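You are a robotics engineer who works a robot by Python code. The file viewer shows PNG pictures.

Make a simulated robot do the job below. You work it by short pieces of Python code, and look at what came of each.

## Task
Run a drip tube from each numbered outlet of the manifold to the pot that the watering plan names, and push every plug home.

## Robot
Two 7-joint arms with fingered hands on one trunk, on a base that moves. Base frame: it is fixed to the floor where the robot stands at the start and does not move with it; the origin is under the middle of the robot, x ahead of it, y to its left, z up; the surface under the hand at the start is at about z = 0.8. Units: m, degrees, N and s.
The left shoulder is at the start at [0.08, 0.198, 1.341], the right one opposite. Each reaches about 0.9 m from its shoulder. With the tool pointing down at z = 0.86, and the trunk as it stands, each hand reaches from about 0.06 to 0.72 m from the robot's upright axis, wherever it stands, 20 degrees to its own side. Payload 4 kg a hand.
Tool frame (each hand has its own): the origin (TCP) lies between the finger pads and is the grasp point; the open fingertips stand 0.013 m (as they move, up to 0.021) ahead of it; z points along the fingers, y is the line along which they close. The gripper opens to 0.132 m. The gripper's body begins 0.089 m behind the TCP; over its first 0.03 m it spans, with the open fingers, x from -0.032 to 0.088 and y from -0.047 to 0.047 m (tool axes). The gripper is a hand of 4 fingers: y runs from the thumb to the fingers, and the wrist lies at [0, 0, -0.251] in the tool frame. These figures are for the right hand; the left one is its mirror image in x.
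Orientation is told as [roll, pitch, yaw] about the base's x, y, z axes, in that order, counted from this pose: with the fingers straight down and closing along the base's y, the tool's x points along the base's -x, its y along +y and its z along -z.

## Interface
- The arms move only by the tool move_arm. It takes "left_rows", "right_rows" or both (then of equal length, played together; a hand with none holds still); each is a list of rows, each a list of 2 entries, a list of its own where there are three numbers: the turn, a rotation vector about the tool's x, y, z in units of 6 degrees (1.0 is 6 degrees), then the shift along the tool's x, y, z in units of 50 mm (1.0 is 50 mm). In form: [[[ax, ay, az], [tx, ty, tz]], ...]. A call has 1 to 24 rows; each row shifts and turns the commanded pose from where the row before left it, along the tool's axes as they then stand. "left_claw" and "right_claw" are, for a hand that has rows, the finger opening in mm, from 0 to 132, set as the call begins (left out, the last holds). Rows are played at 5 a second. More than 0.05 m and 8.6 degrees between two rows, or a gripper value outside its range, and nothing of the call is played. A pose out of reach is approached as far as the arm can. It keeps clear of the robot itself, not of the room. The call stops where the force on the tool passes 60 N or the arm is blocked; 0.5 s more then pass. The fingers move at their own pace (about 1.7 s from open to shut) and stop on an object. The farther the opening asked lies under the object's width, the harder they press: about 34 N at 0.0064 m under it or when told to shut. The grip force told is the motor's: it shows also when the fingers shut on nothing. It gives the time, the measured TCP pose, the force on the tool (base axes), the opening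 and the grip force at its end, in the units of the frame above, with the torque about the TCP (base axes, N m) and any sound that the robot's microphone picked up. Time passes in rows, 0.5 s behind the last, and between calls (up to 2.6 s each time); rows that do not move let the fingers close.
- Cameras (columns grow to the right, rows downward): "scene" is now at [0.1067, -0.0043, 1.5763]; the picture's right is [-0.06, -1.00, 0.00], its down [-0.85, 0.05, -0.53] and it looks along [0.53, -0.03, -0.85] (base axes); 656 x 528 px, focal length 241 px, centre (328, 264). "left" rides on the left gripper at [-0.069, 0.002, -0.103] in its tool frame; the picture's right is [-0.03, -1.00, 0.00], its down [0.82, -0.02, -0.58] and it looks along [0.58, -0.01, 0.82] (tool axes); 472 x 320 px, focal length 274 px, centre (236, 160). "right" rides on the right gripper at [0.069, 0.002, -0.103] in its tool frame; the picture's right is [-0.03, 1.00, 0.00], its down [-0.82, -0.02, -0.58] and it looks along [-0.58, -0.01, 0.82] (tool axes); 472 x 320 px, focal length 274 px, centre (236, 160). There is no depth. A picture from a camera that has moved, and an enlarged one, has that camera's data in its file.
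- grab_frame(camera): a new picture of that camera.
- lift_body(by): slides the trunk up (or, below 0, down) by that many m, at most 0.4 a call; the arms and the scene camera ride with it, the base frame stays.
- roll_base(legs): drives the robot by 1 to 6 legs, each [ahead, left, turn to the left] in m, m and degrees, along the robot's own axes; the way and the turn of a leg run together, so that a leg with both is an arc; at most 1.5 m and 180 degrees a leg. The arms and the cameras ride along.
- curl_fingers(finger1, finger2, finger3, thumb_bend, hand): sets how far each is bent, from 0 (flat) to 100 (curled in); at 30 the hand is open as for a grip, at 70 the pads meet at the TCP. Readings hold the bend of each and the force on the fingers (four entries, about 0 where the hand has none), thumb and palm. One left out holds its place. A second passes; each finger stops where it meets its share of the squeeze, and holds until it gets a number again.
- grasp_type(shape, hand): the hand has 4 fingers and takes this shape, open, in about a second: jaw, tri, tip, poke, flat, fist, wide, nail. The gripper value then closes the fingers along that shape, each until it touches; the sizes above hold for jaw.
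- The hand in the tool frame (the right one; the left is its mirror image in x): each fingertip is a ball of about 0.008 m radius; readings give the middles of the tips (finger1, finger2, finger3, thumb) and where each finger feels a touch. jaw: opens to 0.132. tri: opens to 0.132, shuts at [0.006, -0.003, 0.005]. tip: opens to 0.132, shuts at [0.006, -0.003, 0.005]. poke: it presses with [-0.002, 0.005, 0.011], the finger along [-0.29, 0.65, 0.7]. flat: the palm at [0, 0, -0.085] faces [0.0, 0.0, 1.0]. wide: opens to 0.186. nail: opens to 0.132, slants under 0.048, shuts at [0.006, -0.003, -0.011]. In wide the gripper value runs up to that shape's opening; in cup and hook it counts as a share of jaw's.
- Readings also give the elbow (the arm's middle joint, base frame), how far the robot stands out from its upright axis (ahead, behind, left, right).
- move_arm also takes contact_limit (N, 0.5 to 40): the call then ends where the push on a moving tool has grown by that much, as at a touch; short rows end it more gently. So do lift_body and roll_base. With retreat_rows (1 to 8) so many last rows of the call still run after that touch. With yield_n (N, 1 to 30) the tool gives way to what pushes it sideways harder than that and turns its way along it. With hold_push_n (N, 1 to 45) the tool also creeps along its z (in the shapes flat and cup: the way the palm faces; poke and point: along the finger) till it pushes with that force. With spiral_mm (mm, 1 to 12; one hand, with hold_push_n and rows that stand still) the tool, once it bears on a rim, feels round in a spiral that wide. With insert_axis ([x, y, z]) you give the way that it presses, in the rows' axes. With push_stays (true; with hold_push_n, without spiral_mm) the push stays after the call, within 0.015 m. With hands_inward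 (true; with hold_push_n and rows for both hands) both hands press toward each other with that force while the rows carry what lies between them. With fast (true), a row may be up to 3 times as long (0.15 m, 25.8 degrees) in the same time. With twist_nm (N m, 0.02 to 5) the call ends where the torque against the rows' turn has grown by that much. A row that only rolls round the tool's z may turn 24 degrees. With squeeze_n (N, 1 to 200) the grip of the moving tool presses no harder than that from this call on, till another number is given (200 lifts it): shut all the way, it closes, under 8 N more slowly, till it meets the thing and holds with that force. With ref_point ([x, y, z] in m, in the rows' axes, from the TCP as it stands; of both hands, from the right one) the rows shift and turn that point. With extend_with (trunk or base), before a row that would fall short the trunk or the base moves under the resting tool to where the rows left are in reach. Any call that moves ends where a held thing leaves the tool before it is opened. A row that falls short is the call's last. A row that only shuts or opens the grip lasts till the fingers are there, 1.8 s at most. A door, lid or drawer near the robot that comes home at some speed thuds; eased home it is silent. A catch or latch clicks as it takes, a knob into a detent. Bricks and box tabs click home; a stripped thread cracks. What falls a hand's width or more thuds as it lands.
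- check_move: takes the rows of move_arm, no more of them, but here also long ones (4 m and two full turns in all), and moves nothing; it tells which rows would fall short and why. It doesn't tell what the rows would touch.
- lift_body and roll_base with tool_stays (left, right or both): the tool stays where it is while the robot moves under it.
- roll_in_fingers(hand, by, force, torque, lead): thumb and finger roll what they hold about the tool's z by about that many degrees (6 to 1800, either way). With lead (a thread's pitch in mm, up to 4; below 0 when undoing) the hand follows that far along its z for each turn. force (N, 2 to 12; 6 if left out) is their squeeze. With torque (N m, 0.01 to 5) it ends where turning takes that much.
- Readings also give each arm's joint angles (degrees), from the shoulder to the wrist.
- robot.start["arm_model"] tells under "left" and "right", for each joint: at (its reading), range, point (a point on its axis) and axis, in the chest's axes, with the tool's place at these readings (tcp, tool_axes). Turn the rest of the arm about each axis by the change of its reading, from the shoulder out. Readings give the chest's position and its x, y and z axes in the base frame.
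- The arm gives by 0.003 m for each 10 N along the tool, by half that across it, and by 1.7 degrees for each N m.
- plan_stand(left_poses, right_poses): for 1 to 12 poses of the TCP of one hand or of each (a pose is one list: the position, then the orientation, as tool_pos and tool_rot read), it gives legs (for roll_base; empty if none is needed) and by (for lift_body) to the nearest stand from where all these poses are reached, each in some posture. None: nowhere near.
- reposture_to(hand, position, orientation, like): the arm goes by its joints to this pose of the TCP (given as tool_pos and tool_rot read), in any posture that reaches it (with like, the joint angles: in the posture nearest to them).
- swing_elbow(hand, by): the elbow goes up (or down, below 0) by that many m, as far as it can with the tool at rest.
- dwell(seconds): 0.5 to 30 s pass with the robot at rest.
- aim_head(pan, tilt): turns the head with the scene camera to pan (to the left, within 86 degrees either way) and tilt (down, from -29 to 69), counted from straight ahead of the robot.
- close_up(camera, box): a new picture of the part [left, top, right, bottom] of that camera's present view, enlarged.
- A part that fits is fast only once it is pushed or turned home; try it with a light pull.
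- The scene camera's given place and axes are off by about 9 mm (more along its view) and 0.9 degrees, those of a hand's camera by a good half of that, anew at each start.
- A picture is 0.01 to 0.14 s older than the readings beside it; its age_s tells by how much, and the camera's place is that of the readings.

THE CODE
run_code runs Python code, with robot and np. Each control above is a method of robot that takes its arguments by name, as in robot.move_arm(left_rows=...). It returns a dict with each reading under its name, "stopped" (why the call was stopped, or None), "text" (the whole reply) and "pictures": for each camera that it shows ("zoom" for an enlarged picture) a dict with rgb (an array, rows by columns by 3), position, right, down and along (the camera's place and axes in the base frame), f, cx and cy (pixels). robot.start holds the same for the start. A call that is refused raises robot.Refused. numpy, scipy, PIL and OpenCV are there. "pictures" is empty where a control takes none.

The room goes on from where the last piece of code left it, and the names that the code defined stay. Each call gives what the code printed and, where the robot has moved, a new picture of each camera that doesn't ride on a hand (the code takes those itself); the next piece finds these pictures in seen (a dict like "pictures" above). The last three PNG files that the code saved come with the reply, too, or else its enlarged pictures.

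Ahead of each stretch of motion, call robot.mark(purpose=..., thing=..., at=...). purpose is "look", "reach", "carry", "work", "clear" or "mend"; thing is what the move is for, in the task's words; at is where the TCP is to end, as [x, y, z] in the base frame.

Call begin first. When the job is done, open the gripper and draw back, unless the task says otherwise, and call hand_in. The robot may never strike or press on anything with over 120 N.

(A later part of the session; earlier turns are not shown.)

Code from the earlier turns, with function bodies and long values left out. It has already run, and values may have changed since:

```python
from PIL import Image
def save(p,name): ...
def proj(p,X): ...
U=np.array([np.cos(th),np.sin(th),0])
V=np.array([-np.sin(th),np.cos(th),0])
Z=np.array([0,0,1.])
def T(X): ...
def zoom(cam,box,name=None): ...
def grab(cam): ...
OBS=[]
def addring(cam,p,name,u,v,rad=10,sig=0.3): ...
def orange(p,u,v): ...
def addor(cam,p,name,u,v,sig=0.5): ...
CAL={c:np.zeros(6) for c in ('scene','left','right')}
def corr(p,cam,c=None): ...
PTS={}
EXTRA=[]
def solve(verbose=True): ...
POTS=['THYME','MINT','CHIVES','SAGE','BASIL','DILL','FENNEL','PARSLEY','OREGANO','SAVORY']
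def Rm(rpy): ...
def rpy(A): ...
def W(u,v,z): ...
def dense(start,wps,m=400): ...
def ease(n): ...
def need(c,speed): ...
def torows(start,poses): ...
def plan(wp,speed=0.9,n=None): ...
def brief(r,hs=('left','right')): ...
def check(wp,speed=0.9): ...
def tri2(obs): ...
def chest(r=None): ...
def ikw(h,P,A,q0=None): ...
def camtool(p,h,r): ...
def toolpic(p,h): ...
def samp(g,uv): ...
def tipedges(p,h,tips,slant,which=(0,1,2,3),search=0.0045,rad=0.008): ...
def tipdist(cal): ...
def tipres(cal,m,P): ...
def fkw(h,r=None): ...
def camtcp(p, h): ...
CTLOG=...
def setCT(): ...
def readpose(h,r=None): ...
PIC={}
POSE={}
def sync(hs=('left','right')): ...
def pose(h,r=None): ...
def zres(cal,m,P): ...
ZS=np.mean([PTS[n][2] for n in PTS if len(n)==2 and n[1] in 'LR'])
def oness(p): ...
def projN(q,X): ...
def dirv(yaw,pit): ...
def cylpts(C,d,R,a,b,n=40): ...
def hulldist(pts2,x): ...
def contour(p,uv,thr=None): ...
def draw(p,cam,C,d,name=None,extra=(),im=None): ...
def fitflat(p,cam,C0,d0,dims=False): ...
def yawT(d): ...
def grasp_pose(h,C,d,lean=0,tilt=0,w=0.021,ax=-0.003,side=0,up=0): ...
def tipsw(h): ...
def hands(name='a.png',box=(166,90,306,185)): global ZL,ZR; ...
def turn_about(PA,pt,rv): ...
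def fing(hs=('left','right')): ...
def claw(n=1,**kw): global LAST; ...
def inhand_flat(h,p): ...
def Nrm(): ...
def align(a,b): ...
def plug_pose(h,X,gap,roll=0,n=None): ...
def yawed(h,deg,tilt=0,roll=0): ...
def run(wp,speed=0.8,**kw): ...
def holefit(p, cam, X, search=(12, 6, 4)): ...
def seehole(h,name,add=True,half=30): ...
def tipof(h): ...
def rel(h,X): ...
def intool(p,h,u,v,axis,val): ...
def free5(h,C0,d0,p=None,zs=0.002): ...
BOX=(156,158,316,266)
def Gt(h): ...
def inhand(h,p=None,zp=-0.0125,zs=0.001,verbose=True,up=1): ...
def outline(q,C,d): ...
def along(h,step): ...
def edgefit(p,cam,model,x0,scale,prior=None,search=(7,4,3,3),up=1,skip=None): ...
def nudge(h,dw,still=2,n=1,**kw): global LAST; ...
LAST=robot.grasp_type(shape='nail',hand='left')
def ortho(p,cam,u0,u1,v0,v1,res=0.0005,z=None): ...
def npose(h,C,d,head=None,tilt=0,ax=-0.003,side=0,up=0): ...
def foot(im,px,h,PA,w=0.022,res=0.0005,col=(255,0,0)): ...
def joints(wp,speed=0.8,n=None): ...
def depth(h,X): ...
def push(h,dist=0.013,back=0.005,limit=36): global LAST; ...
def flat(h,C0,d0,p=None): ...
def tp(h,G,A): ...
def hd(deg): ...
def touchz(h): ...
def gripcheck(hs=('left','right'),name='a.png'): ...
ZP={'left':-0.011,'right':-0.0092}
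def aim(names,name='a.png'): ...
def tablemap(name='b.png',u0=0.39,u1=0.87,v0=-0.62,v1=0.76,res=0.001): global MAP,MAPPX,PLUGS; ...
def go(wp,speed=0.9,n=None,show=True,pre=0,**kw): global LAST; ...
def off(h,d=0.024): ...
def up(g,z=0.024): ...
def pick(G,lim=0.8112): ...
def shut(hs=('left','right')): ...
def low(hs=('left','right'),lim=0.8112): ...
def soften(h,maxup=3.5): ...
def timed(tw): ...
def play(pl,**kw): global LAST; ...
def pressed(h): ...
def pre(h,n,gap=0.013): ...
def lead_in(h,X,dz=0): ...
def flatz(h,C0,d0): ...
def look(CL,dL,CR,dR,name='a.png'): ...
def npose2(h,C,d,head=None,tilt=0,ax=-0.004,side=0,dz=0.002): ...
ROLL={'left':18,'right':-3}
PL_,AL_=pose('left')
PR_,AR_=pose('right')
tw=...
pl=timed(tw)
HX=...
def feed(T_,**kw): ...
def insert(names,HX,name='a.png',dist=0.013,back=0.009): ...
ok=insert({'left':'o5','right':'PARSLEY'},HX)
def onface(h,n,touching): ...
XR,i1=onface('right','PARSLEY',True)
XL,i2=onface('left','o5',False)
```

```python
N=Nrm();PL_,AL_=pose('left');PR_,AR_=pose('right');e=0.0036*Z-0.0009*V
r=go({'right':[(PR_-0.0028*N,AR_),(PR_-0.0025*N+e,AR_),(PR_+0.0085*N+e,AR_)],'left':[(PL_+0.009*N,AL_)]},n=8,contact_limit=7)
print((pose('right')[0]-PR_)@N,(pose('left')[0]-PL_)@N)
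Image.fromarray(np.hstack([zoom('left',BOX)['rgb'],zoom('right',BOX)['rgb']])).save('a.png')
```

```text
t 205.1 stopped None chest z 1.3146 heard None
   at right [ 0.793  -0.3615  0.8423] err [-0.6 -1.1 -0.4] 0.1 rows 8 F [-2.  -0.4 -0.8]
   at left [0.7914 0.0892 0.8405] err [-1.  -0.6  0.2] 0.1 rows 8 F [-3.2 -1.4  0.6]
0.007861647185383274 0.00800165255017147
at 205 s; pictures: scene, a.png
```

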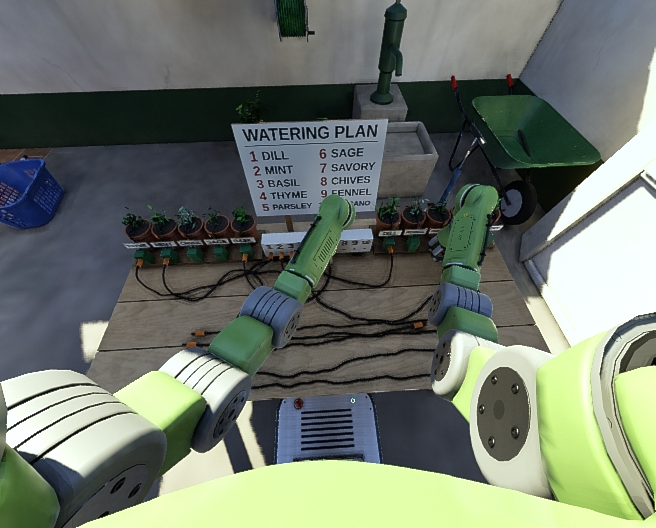

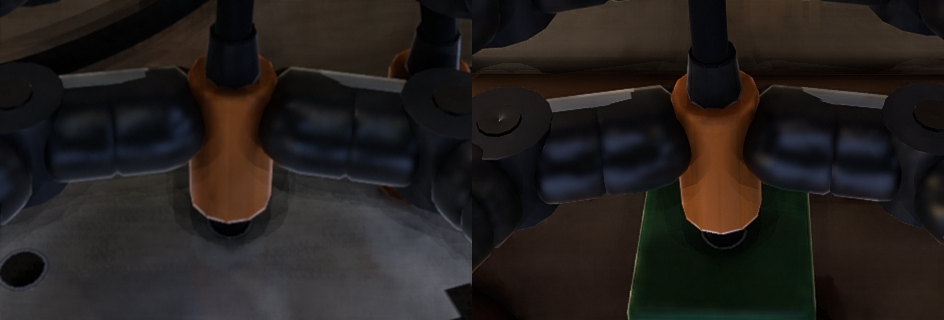

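```python
ok={'left':push('left',0.0135,0.009),'right':push('right',0.0135,0.009)}
Image.fromarray(np.hstack([zoom('left',BOX)['rgb'],zoom('right',BOX)['rgb']])).save('a.png');tablemap()
s=solve(False);print(T(PTS['man'][:3]),np.degrees(PTS['man'][3]),PTS['man'][4],{c:np.r_[CAL[c][:3]*1000,np.degrees(CAL[c][3:])].round(2) for c in CAL})
for n in POTS: print(n,T(PTS[n]))
for h in CTLOG: print(h,np.mean(CTLOG[h],0)[:3],np.std(CTLOG[h],0)[:3],len(CTLOG[h]))
```

```text
left t 207.2 heard snap stopped None moved [6.6 0.1 1.3] F [ 1.3 -1.4  2. ] ff [0.0, 31.0, 29.3, 0.0]
  right t 209.5 heard snap stopped None moved [5.9 0.  1. ] F [ 4.2 -1.4 -2. ] ff [0.0, 28.6, 30.3, 0.1]
[(0.5821, 0.4354, 88.0, 349.0), (0.5709, -0.2329, 99.0, 351.0), (0.5526, 0.4561, 95.0, 182.0)]
[0.8346 0.0659 0.85  ] -9.298091620000651 0.03598330580995039 {'scene': array([ 7.73, -0.2 ,  8.98, -0.71, -0.33, -0.22]), 'left': array([ 1.36,  1.06, -2.  ,  0.42, -0.96,  0.27]), 'right': array([-0.68, -3.3 , -3.28, -0.54, -0.28, -0.55])}
THYME [0.8327 0.6707 0.849 ]
MINT [0.8304 0.5801 0.8519]
CHIVES [0.8327 0.4925 0.8503]
SAGE [0.833  0.4042 0.8494]
BASIL [0.8337 0.3169 0.8496]
DILL [ 0.8371 -0.1843  0.8494]
FENNEL [ 0.8363 -0.2719  0.8499]
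PARSLEY [ 0.8367 -0.3602  0.8495]
OREGANO [ 0.8369 -0.4479  0.8501]
SAVORY [ 0.8373 -0.5357  0.8502]
left [-0.0692  0.0018 -0.1036] [0.0007 0.0008 0.0008] 81
right [ 0.0687  0.0013 -0.103 ] [0.0009 0.0011 0.0009] 81
at 209 s; pictures: scene, a.png, b.png
```

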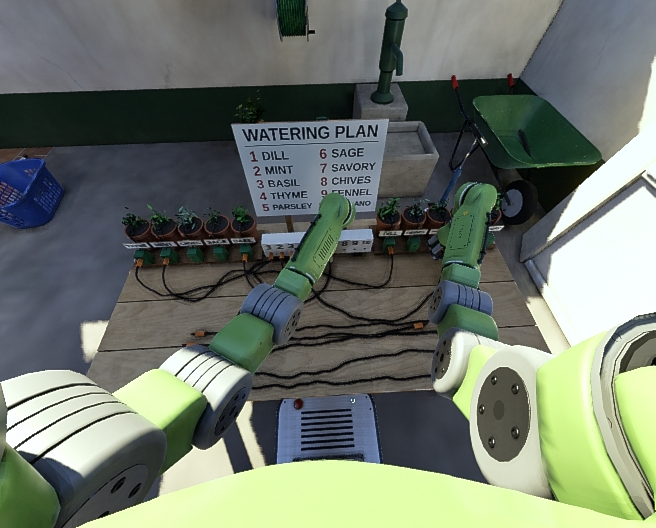

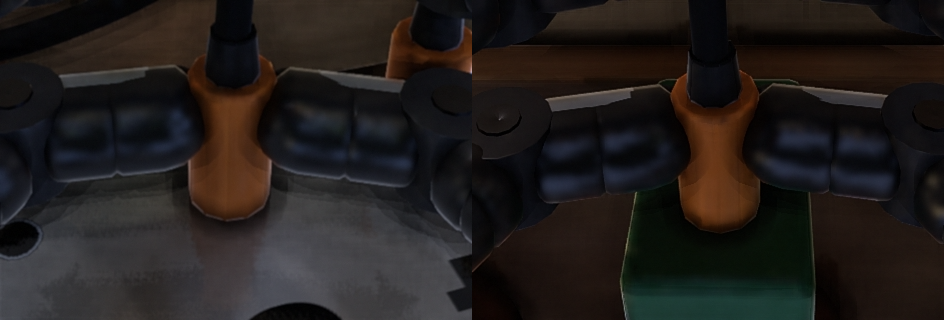

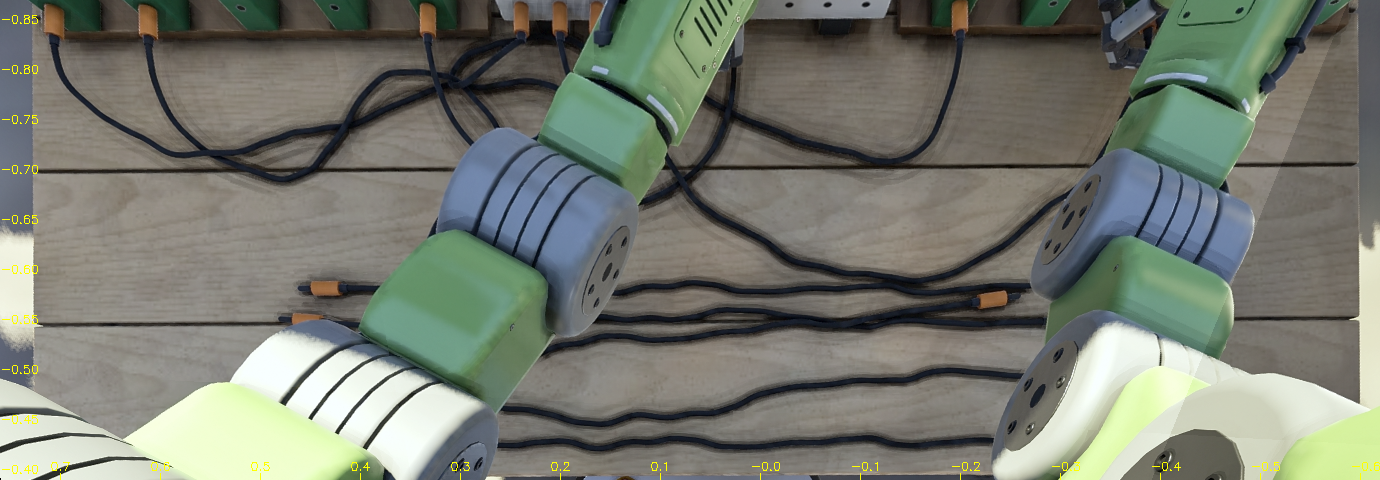

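```python
for o in OBS:
    if o['cam']!='scene' and o['name'] in PTS and not o.get('adj'):
        dist=np.linalg.norm(PTS[o['name']]-o['p']['position']);o['sig']=float(np.hypot(o['sig']*0.5,0.0007/dist*o['p']['f']));o['adj']=1
SLOT=dict(THYME=4,MINT=3,CHIVES=2,SAGE=1,BASIL=0,DILL=-10,FENNEL=-11,PARSLEY=-12,OREGANO=-13,SAVORY=-14)
def potres(cal,m,P):
    uu=np.array([np.cos(m[3]),np.sin(m[3]),0]);vv=np.cross(Z,uu);a=np.array([[(P[n]-m[:3])@uu,(P[n]-m[:3])@vv,P[n][2]-m[2]] for n in POTS])
    k=np.array([SLOT[n] if SLOT[n]>=0 else -10-SLOT[n] for n in POTS]);sg=np.array([1 if SLOT[n]>=0 else -1 for n in POTS]);M=np.c_[np.ones(10),k];y=a[:,1]*sg
    return np.r_[a[:,0],a[:,2],y-M@np.linalg.lstsq(M,y,rcond=None)[0]]/0.0002
EXTRA[:]=[tipres,zres,potres];setCT();s=solve(False)
print(T(PTS['man'][:3]),np.degrees(PTS['man'][3]),PTS['man'][4],{c:np.r_[CAL[c][:3]*1000,np.degrees(CAL[c][3:])].round(2) for c in CAL})
print([(n,T(PTS[n])) for n in ('THYME','SAGE','PARSLEY','SAVORY')],np.mean([PTS[n][2] for n in PTS if len(n)==2 and n[1] in 'LR']))
OFFS={'left':np.zeros(3),'right':np.zeros(3),'scene':np.zeros(3)}
def zoom(cam,box,name=None):
    p=robot.close_up(camera=cam,box=[int(b) for b in box])['pictures']['zoom'];p['position']=p['position']+OFFS[cam]
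    if name: save(p,name)
    return p
def sync(hs=('left','right')):
    for h in hs:
        p=grab(h);P0,A=camtcp(p,h);OFFS[h]=0.5*(readpose(h)[0]-P0);p['position']=p['position']+OFFS[h];PIC[h]=p;POSE[h]=(P0+OFFS[h],A)
def aim(names,name='a.png'):
    ims=[];out={}
    for h,n in names.items():
        print(' ',h,'ff',LAST[h+'_finger forces'][:4],'touch z',touchz(h))
        i1=inhand(h,zp=ZP[h]);X,i2=seehole(h,n,add=False)
        if X is not None:
            o=corr(PIC[h],h)['position'];w=(X-o)/np.linalg.norm(X-o);X=o+w*((PTS[n]-o)@w);rel(h,X)
        out[h]=X;ims.append(np.hstack([PIC[h]['rgb'],i1,i2]))
    Image.fromarray(np.vstack(ims)).save(name);return out
sync()
def npose2(h,C,d,head=None,tilt=0,ax=-0.004,side=0,dz=0.002,away=0):
    A=yawed(h,yawT(d) if head is None else head,tilt,away*(1 if d@V>0 else -1));G=C+d*ax+side*np.cross(Z,d)+dz*Z
    return G-A@Gt(h),A
CL,dL,CR,dR=W(0.582,0.4325,ZS),hd(90),W(0.5855,-0.322,ZS),hd(-88)
gL=npose2('left',CL,dL,ax=-0.005,away=4);gR=npose2('right',CR,dR,away=5)
wp={'left':[off('left'),(W(0.735,0.13,0.878),yawed('left',12,4,12)),(W(0.625,0.33,0.858),yawed('left',62,4,4)),up(gL,0.022)],
    'right':[off('right'),(W(0.735,-0.345,0.868),yawed('right',-15,2,-3)),(W(0.625,-0.31,0.848),yawed('right',-65,2,-4)),up(gR,0.022)]}
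joints(wp,0.85)
robot.mark(purpose='reach',thing='both plugs of the sixth drip tube',at=list(map(float,gL[0])))
r=run(wp,0.85,pre=1,left_claw=20,right_claw=20)
if r and not r['stopped']: CL,dL,CR,dR=look(CL,dL,CR,dR);tablemap()
```

```text
[0.8346 0.0665 0.8501] -9.316286135962272 0.036010443864060424 {'scene': array([ 5.41,  0.2 ,  9.1 , -0.68, -0.22, -0.23]), 'left': array([ 1.6 ,  1.32, -1.46,  0.39, -1.  ,  0.1 ]), 'right': array([-0.21, -3.68, -3.75, -0.58, -0.25, -0.47])}
[('THYME', array([0.8316, 0.6691, 0.8501])), ('SAGE', array([0.8329, 0.4048, 0.8501])), ('PARSLEY', array([ 0.8367, -0.3599,  0.8501])), ('SAVORY', array([ 0.8376, -0.536 ,  0.8501]))] 0.807758242462842
  left 15 rows; max err 0.0 min q [-29. -37.  28.  35. 114. 131.  69.] max q [ 29.  24.  70.  86. 125. 143.  98.] max step [ 6. 15. 17.  8.  2.  3.  3.]
  right 15 rows; max err 0.0 min q [ 24. -32.  18.  44. 124. 126.  20.] max q [ 32.  26.  64.  79. 132. 138.  93.] max step [ 1. 13. 21. 14.  2.  2.  6.]
t 214.2 stopped None chest z 1.3154 heard None
   at left [0.5788 0.4106 0.8199] err [-2.5  1.1 -1.1] 0.5 rows 15 F [ 0.2 -0.3  0.1]
   at right [ 0.5804 -0.3013  0.8211] err [-3.3 -1.3  0.1] 0.4 rows 15 F [0.1 1.  0.7]
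  plug left [0.5814 0.4323 0.8084] 90.5 (153, 55, 0.43)
  plug right [ 0.5864 -0.3205  0.8084] -89.2 (153, 53, 0.25)
[(0.5826, 0.4266, 12.0, 101.0), (0.5706, -0.2328, 99.0, 337.0), (0.4712, 0.5194, 91.0, 340.0), (0.4222, 0.46, 88.0, 84.0)]
at 214 s; pictures: scene, a.png, b.png
```

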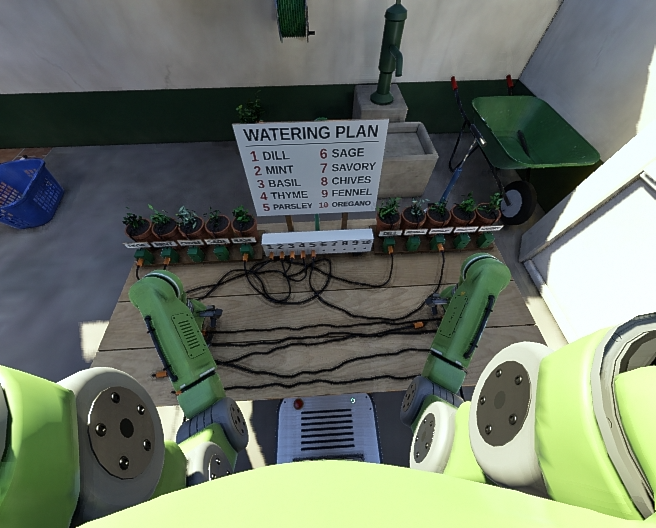

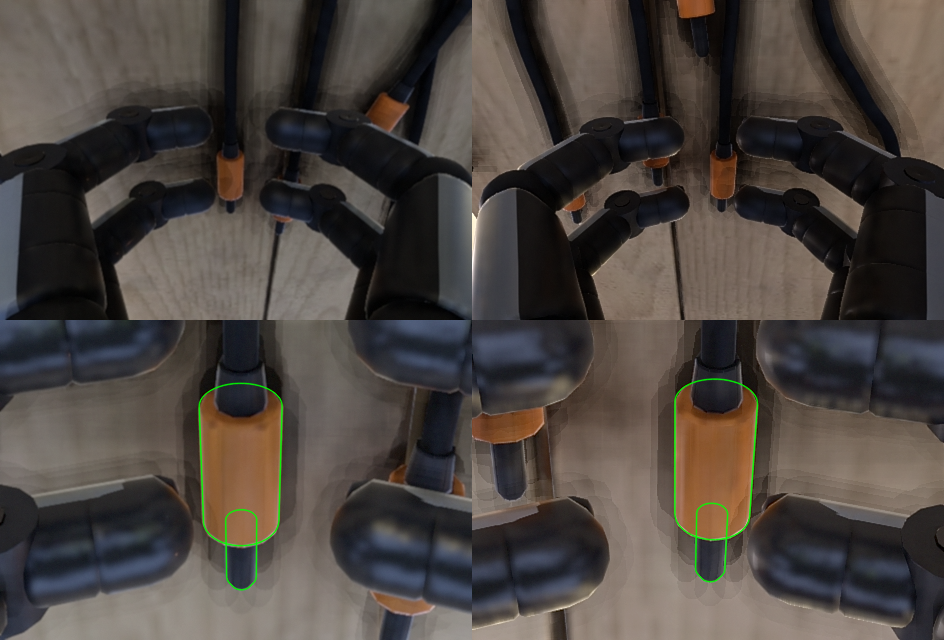

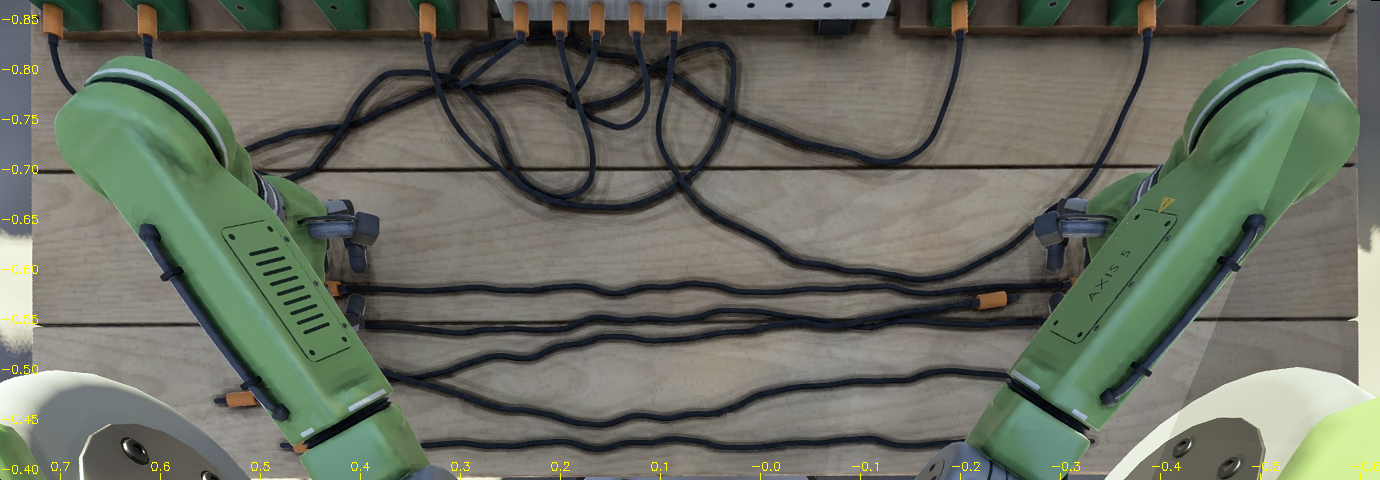

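```python
ZS=0.8079
gL=npose2('left',CL,dL,ax=-0.005,away=4,dz=0.0012);gR=npose2('right',CR,dR,away=5,dz=0.0012)
r=run({'left':[(gL[0]+0.012*Z,gL[1]),gL],'right':[(gR[0]+0.012*Z,gR[1]),gR]},n=5)
if low(lim=0.8122): shut()
else: hands(box=BOX)
```

```text
t 215.6 stopped None chest z 1.3155 heard None
   at left [0.5805 0.4068 0.7979] err [-0.4 -2.5 -0.8] 0.3 rows 5 F [0.1 0.2 1. ]
   at right [ 0.5838 -0.3004  0.8   ] err [-1.3 -1.9  1.4] 0.7 rows 5 F [-0.  -0.9  2.4]
  tips z {'left': array([0.8083, 0.8101]), 'right': array([0.8095, 0.8123])} [[[-0.0181, 0.0184, -0.003], None, None, None], [None, None, [-0.0135, -0.0344, -0.01], None]]
  left ff [0.0, 27.7, 26.3, 0.0] touch z -0.00995 table z -0.01 tips [[0.0114, -0.0117], [-0.0119, -0.0117]]
  left in hand: ahead,y,z mm [ 25.1  -0.5 -10.1] yaw,nose-down deg [-1.  -1.7] (125, 53, 0.47)
  right ff [0.0, 11.1, 13.1, 0.0] touch z -0.0085 table z -0.0083 tips [[0.0112, -0.0116], [-0.012, -0.012]]
  right in hand: ahead,y,z mm [21.2 -0.3 -8.7] yaw,nose-down deg [ 0.4 -2.8] (124, 54, 0.33)
at 219 s; pictures: scene, a.png
```

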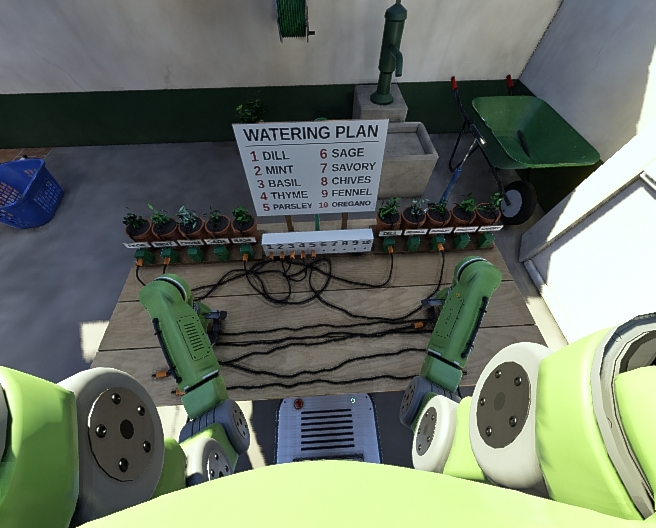

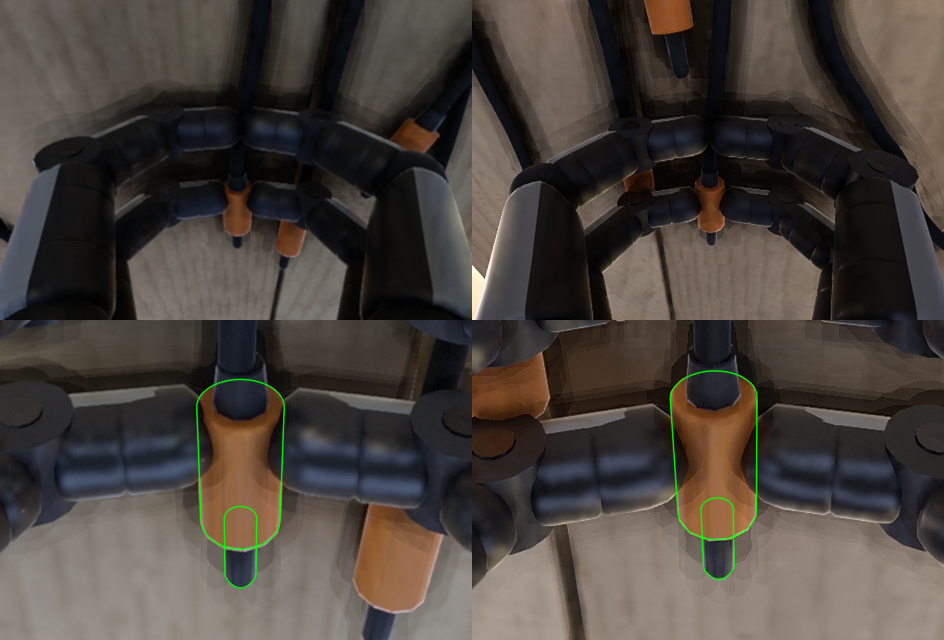

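```python
ROLL={'left':0,'right':18}
PL_,AL_=pose('left');PR_,AR_=pose('right')
tw={'left':[(2,(PL_+0.028*Z,AL_)),(7,(W(0.60,0.40,0.843),yawed('left',68,4,2))),(13,(W(0.68,0.402,0.85),yawed('left',24,3))),(19,pre('left','SAGE'))],
    'right':[(2,(PR_+0.028*Z,AR_)),(6,(W(0.60,-0.20,0.85),yawed('right',-74,6))),(11,(W(0.63,-0.02,0.855),yawed('right',-40,8,7))),(15,(W(0.70,0.045,0.853),yawed('right',-14,2,14))),(19,pre('right','o6'))]}
pl=timed(tw)
if pl:
    robot.mark(purpose='carry',thing='drip tube from outlet 6 to the SAGE pot',at=list(map(float,pl[1]['right'][-1][0])))
    r=play(pl)
    if not r['stopped']: HX=aim({'left':'SAGE','right':'o6'})
    tablemap()
```

```text
left 19 rows, max shift 0.38 max turn 8.2 ik err 0.0 J5,J6 max [134. 140.]
  right 19 rows, max shift 0.83 max turn 7.8 ik err 0.0 J5,J6 max [150. 143.]
  hands apart 0.353 0.707
  every row is in reach
t 223.3 stopped None chest z 1.3167 heard None
   at left [0.7686 0.4054 0.8418] err [2.  1.  0.3] F [-0.9  1.4  0.4] q [17.4, 7.6, 34.0, 63.8, 128.1, 136.4, 20.4]
   at right [0.7747 0.0524 0.8438] err [2.7 1.4 0.3] F [-0.2  0.9  0.3] q [-12.8, 20.7, 5.5, 81.7, 149.1, 134.1, 58.6]
  left ff [0.1, 30.1, 28.6, 0.0] touch z -0.00985
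  left in hand: ahead,y,z mm [ 24.9  -0.3 -10.1] yaw,nose-down deg [-1.  -1.4] (113, 51, 0.66)
  hole SAGE offset left,up, radius mm [-0.05  0.28  3.48] 40 0.26
  tip in, left, up mm [-11.3   0.8   0.6] yaw,up deg [ 0.  -0.4]
  right ff [0.0, 13.9, 14.3, 0.1] touch z -0.008150000000000001
  right in hand: ahead,y,z mm [21.3 -0.1 -7.7] yaw,nose-down deg [ 1.2 -0.9] (108, 49, 0.33)
  hole o6 offset left,up, radius mm [-0.03  1.24  3.51] 40 0.2
  tip in, left, up mm [-10.9   2.2  -1.9] yaw,up deg [ 1.  -1.8]
[(0.548, -0.3034, 93.0, 351.0)]
at 223 s; pictures: scene, a.png, b.png
```

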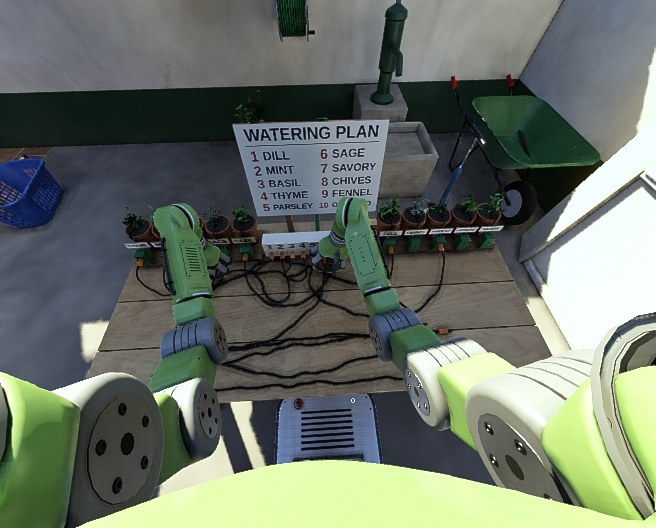

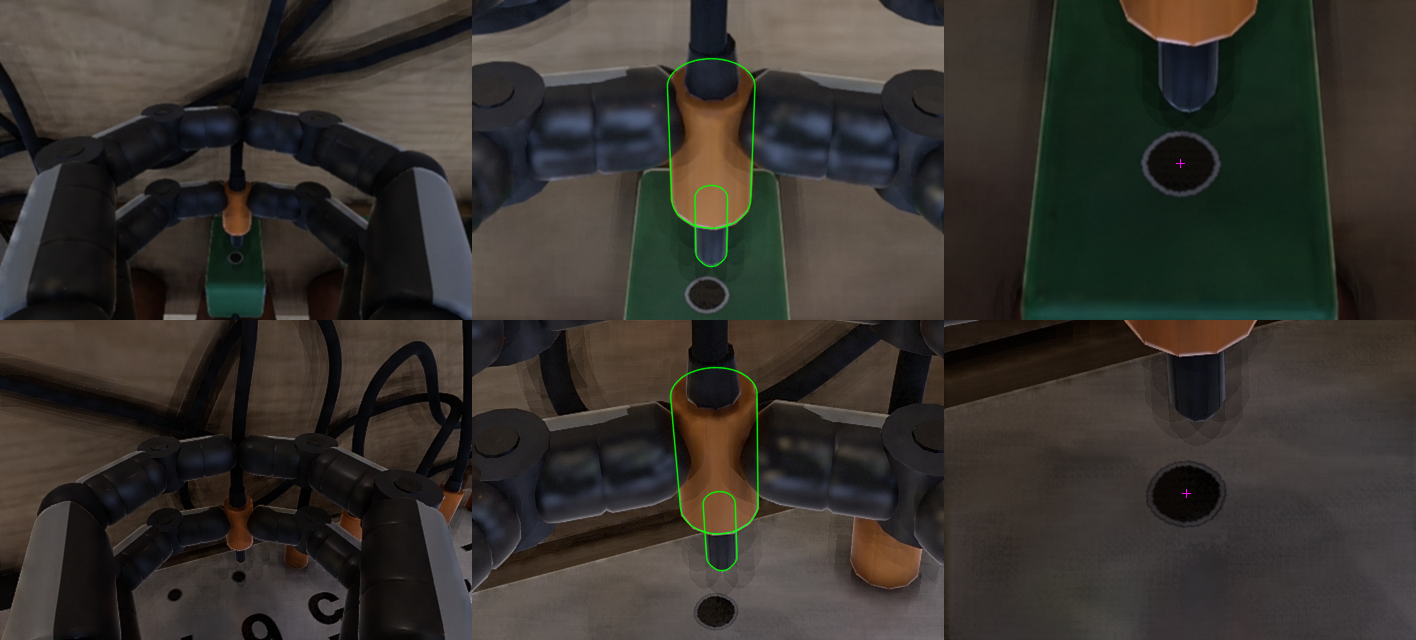

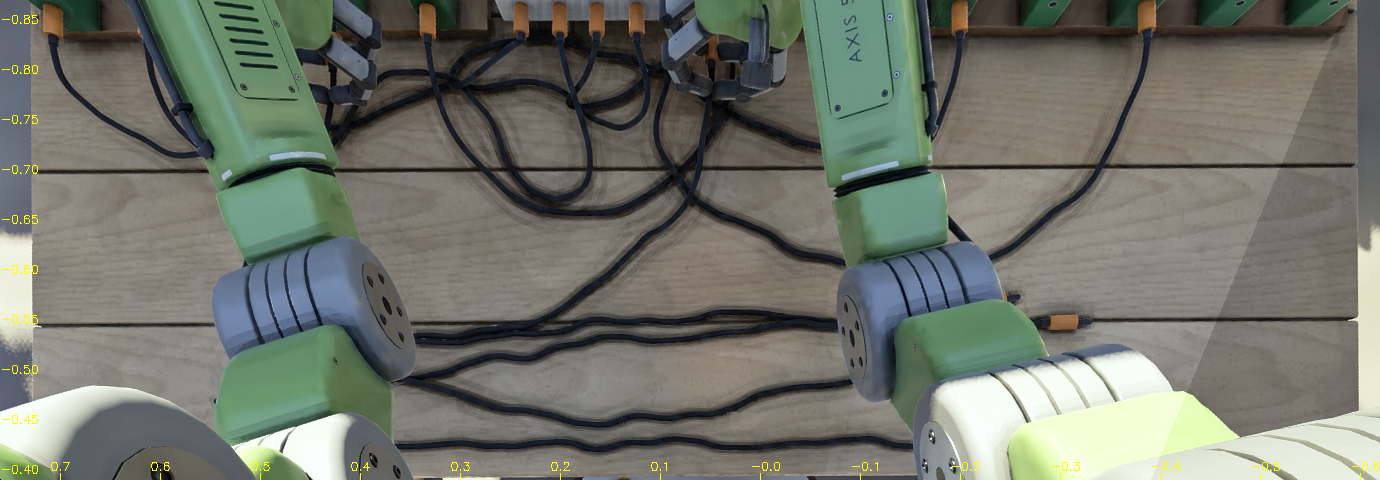

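```python
robot.mark(purpose='work',thing='plugs into outlet 6 and the SAGE socket',at=list(map(float,plug_pose('right',HX['right'],-0.0156,18)[0])))
r=feed({h:(HX[h],ROLL[h]) for h in HX});i1=np.hstack([zoom('left',BOX)['rgb'],zoom('right',BOX)['rgb']]);fing(('right',))
if depth('right',HX['right'])>0.0055 and LAST['right_finger forces'][1]<20: claw(n=2,right=0,squeeze_n=33);fing(('right',))
Image.fromarray(np.hstack([i1,zoom('right',BOX)['rgb']])).save('a.png')
```

```text
left fed to 8.0 mm, F [-3.2  1.3  0.9] None
  right fed to 8.3 mm, F [-2.9  0.2  0.1] None
  right w 0.0001 g 32.0 ff [0.1, 25.3, 24.7, 0.0, 0.0, 0.0] tips [[0.0179, 0.0064, -0.0104], [-0.0174, 0.0105, -0.0114], [-0.0182, -0.0119, -0.0111], [0.0192, -0.0084, -0.0111]] touch [None, [-0.0167, 0.0066, -0.0077], [-0.0164, -0.0075, -0.0066], None]
at 225 s; pictures: scene, a.png
```

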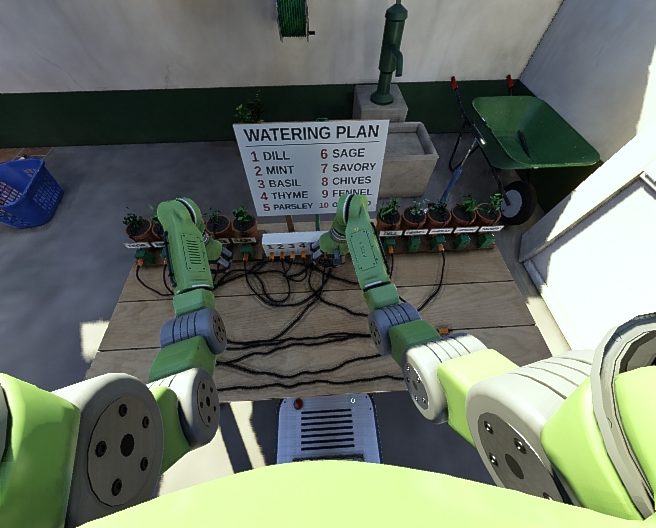

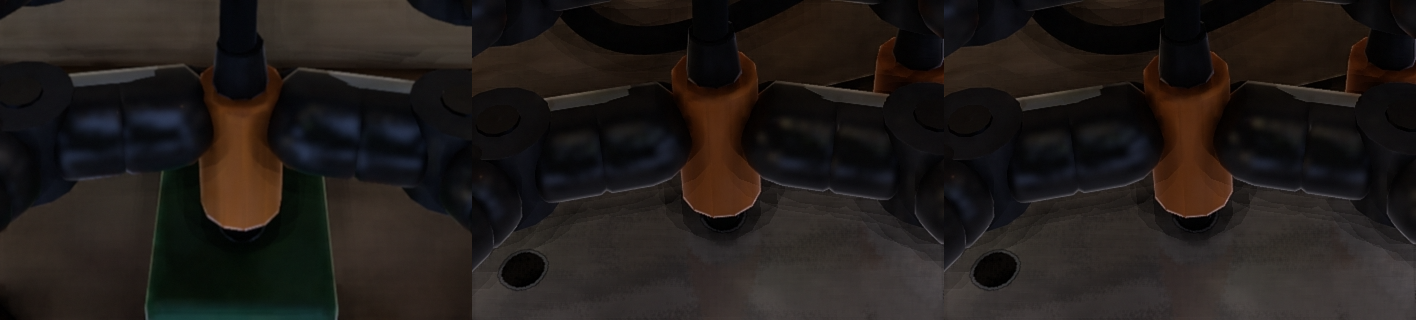

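```python
ok={'right':push('right',0.0135,0.009),'left':push('left',0.0135,0.009)}
Image.fromarray(np.hstack([zoom('left',BOX)['rgb'],zoom('right',BOX)['rgb']])).save('a.png');tablemap()
```

```text
right t 227.7 heard snap stopped None moved [7.8 1.4 1.1] F [ 6.3  2.  -0.8] ff [0.0, 28.9, 29.0, 0.0]
  left t 229.7 heard snap stopped None moved [ 7.7 -1.1 -0.9] F [1.6 2.6 1.4] ff [0.0, 30.6, 30.6, 0.0]
[(0.5489, -0.3035, 93.0, 346.0)]
at 230 s; pictures: scene, a.png, b.png
```

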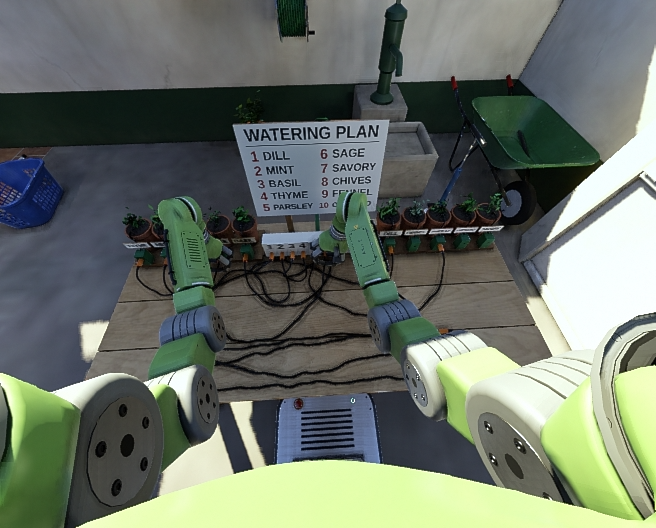

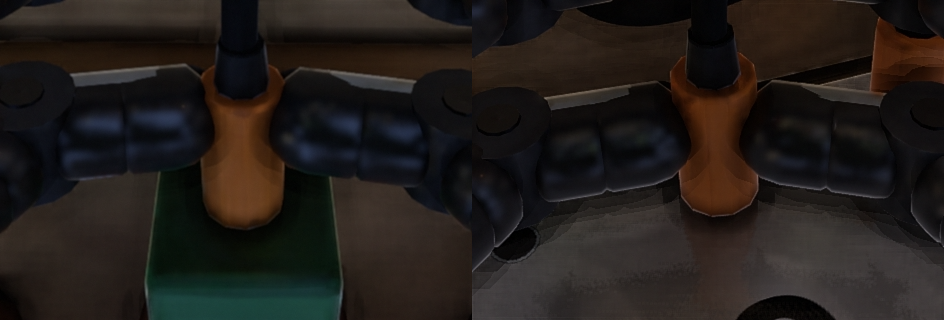

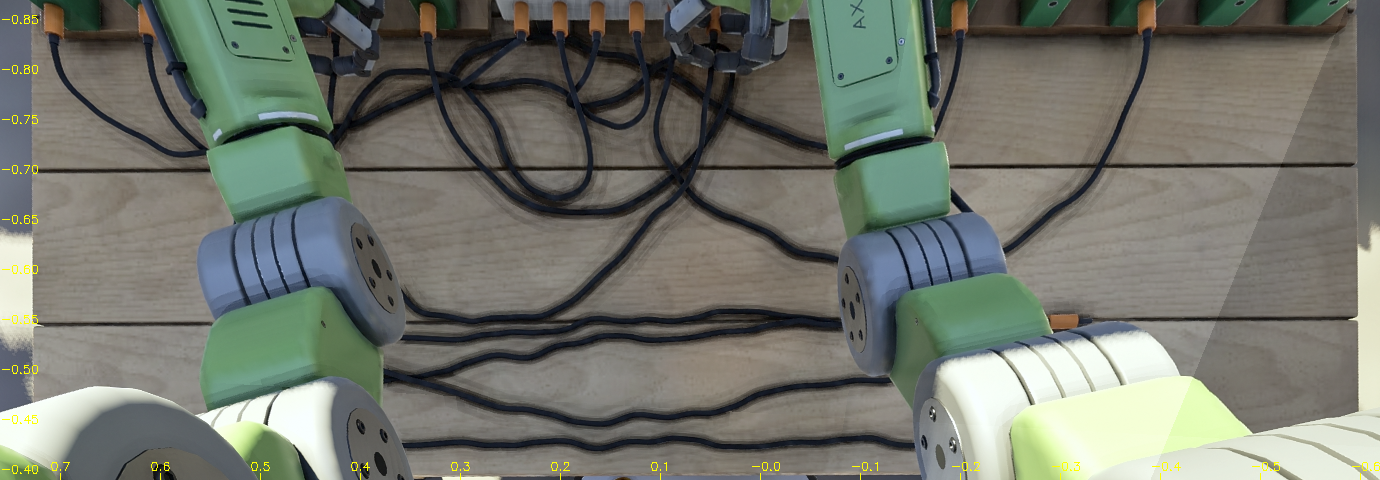

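```python
CL,dL,CR,dR=W(0.549,0.451,ZS),hd(88),W(0.548,-0.301,ZS),hd(-88)
gL=npose2('left',CL,dL,tilt=-2,away=7,dz=0.003);gR=npose2('right',CR,dR,head=-85,tilt=-4,ax=-0.001)
wp={'left':[off('left'),(W(0.735,0.41,0.868),yawed('left',15,2,2)),(W(0.60,0.425,0.85),yawed('left',65,2,5)),up(gL,0.022)],
    'right':[off('right'),(W(0.735,-0.02,0.878),yawed('right',-12,4,11)),(W(0.60,-0.215,0.852),yawed('right',-60,4)),up(gR,0.022)]}
joints(wp,0.8)
robot.mark(purpose='reach',thing='both plugs of the seventh drip tube',at=list(map(float,gL[0])))
r=run(wp,0.8,pre=1,left_claw=20,right_claw=20)
if r and not r['stopped']:
    CL,dL,CR,dR=look(CL,dL,CR,dR);tablemap();uv=proj(corr(grab('scene'),'scene'),W(0.545,-0.07,0.806));zoom('scene',[uv[0]-50,uv[1]-25,uv[0]+50,uv[1]+25],'c.png')
```

```text
left 16 rows; max err 0.0 min q [ 16. -37.  30.  44. 121. 128.  24.] max q [ 35.  14.  64.  82. 134. 142.  88.] max step [ 2.  9. 20. 16.  3.  4.  5.]
  right 16 rows; max err 0.0 min q [-12. -36.   4.  72. 124. 129.  58.] max q [ 38.  24.  55.  99. 152. 141.  83.] max step [ 6. 14. 16.  5.  4.  4.  3.]
t 234.2 stopped None chest z 1.316 heard None
   at left [0.5431 0.4286 0.8243] err [-3.9 -0.1  1.7] 0.5 rows 16 F [ 0.4 -0.5  0. ]
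   at right [ 0.5438 -0.2832  0.8205] err [-2.6 -1.8 -1.7] 0.2 rows 16 F [ 0.5 -0.4 -0.7]
  plug left [0.5422 0.4487 0.8086] 57.7 (158, 38, 0.24)
  plug right [ 0.5487 -0.2996  0.81  ] -88.8 (160, 59, 0.22)
[(0.5703, -0.2327, 98.0, 333.0), (0.5481, -0.3035, 95.0, 316.0), (0.5082, 0.4031, 60.0, 278.0)]
at 234 s; pictures: scene, a.png, b.png, c.png
```

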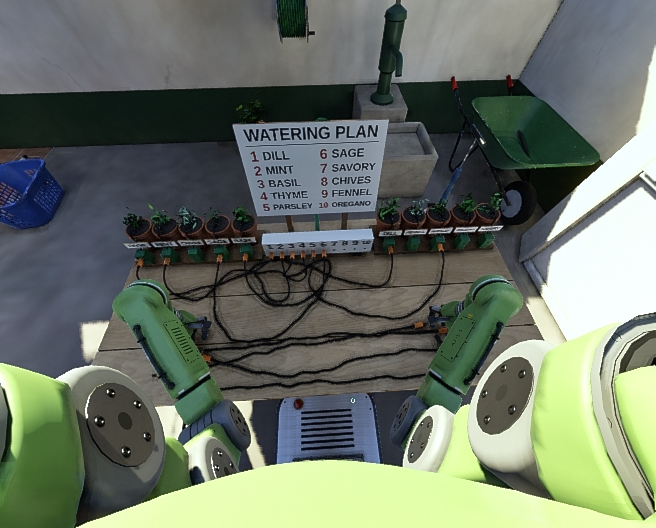

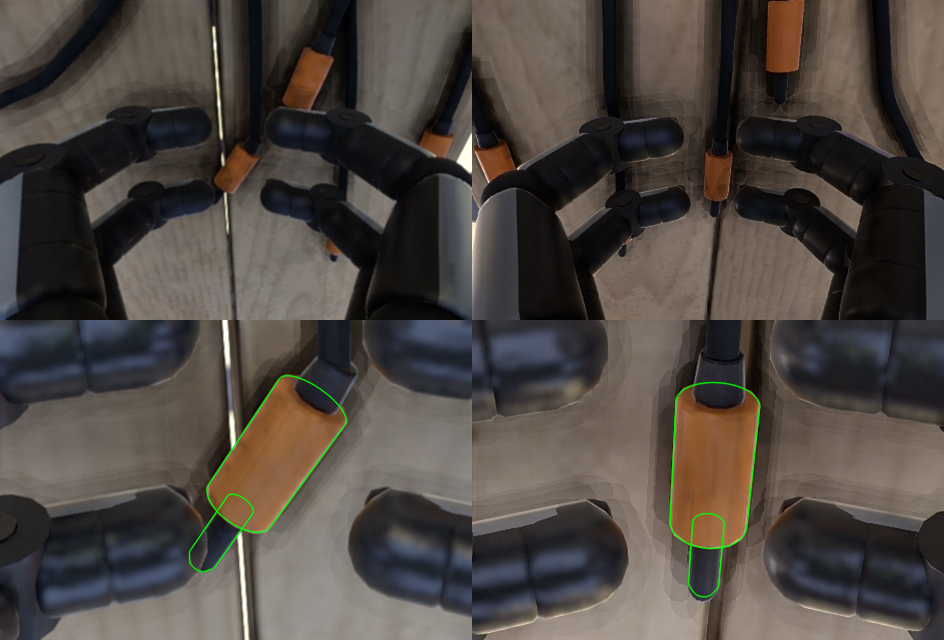

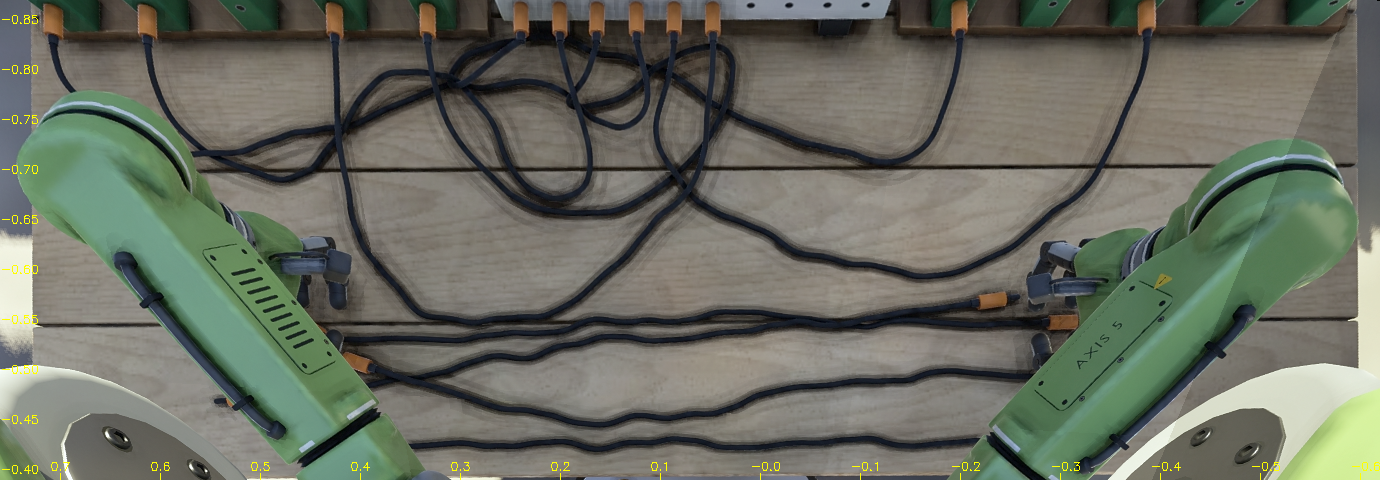

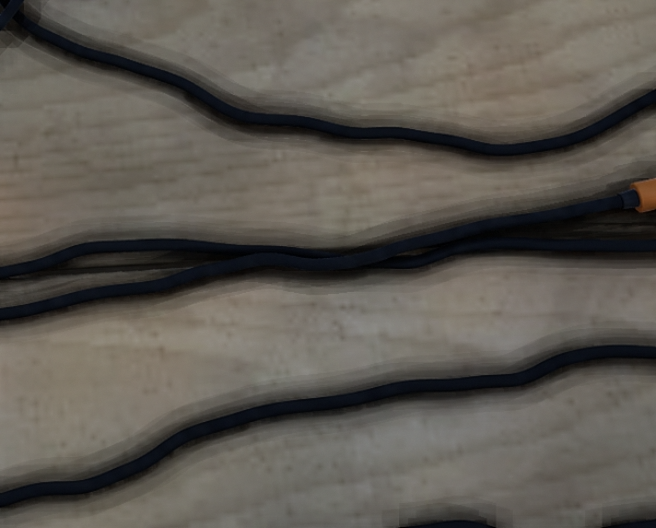

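```python
import inspect, types
g=globals()
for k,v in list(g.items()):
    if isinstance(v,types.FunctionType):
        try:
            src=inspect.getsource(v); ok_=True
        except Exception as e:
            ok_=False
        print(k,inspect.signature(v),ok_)
print([k for k,v in g.items() if not isinstance(v,(types.FunctionType,types.ModuleType)) and not k.startswith('_')])
tablemap()
```

```text
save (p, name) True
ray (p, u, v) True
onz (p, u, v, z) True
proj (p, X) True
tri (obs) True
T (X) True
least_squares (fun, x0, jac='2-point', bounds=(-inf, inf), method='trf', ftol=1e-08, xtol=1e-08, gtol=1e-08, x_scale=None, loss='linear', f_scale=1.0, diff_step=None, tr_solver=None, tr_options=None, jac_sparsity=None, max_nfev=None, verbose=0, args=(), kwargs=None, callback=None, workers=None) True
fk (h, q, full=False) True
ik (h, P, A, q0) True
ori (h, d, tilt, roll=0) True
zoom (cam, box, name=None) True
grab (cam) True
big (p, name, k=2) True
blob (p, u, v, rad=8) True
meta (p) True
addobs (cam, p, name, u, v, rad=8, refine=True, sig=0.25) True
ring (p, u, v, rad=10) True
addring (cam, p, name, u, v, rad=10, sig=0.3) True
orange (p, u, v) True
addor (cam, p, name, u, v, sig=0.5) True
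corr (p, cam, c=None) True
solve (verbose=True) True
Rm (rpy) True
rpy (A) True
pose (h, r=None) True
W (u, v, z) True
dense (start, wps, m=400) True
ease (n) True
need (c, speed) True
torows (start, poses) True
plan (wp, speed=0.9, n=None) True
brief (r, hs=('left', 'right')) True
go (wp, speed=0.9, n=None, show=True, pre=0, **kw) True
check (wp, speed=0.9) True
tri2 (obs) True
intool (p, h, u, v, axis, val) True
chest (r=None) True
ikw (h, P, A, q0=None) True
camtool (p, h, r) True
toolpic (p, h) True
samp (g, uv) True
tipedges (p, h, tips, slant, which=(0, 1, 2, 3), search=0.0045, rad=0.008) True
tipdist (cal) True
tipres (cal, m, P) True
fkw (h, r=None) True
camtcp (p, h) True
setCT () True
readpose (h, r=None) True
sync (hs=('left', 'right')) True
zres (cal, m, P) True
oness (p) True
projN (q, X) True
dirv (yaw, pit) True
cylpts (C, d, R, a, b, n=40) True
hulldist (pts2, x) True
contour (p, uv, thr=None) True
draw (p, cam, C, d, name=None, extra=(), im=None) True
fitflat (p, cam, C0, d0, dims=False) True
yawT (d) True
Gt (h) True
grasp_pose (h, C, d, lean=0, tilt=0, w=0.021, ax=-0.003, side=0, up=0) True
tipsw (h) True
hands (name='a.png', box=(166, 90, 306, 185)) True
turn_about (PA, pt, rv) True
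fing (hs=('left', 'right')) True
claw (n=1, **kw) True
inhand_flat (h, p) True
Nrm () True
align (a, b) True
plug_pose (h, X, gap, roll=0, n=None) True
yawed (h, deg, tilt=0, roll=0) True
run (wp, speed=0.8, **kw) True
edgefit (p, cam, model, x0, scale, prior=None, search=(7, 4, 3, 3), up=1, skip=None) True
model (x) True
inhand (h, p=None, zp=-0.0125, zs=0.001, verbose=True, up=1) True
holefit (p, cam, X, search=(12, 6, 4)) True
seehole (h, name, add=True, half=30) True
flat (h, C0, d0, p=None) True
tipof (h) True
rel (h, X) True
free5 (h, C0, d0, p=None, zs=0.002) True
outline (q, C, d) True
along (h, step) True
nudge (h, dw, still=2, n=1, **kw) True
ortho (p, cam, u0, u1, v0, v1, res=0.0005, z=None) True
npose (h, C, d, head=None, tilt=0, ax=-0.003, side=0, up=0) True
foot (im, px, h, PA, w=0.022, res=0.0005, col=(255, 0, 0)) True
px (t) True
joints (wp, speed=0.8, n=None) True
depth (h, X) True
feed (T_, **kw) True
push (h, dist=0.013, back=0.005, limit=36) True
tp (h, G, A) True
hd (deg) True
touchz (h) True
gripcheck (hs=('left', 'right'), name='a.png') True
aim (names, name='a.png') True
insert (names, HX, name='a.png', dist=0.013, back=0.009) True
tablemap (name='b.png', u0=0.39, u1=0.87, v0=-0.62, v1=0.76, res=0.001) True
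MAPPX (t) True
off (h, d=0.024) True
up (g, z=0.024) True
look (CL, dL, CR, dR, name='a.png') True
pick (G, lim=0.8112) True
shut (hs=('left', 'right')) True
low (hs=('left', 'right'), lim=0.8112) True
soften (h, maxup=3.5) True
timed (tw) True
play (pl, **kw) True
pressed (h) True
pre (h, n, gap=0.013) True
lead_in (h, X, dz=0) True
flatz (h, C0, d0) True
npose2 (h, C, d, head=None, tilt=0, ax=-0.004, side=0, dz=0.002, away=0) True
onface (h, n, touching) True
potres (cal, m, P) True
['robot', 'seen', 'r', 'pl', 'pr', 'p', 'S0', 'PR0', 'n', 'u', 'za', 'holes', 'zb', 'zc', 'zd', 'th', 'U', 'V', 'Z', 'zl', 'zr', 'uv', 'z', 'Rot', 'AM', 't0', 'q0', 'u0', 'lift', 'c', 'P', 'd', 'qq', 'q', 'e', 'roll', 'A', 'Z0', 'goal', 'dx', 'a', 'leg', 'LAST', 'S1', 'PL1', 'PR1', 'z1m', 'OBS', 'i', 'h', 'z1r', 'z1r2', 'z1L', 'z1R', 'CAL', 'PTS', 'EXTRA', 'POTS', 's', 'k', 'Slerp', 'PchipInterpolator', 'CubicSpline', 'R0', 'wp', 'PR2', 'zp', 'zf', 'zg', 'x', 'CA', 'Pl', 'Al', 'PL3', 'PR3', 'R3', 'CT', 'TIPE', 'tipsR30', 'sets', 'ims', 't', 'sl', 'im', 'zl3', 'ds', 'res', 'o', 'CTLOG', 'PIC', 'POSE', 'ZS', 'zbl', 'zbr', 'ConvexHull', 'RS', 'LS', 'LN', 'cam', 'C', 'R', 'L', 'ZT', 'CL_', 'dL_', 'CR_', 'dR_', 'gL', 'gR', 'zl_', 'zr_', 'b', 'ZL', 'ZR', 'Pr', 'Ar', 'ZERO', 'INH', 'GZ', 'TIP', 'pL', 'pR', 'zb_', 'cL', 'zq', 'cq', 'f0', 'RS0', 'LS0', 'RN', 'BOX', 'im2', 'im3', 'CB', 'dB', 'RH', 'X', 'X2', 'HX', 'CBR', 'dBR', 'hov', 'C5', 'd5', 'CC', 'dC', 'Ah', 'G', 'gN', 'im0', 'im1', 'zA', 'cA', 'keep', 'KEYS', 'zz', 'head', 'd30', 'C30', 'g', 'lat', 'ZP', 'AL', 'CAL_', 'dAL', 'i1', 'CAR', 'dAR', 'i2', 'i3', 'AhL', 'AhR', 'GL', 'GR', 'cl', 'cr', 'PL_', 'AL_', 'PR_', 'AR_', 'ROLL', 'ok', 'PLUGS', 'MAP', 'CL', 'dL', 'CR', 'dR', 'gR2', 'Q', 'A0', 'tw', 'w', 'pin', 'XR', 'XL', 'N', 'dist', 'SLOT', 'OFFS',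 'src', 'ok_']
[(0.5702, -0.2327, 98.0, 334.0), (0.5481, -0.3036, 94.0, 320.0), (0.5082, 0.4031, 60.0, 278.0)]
at 234 s; pictures: b.png
```

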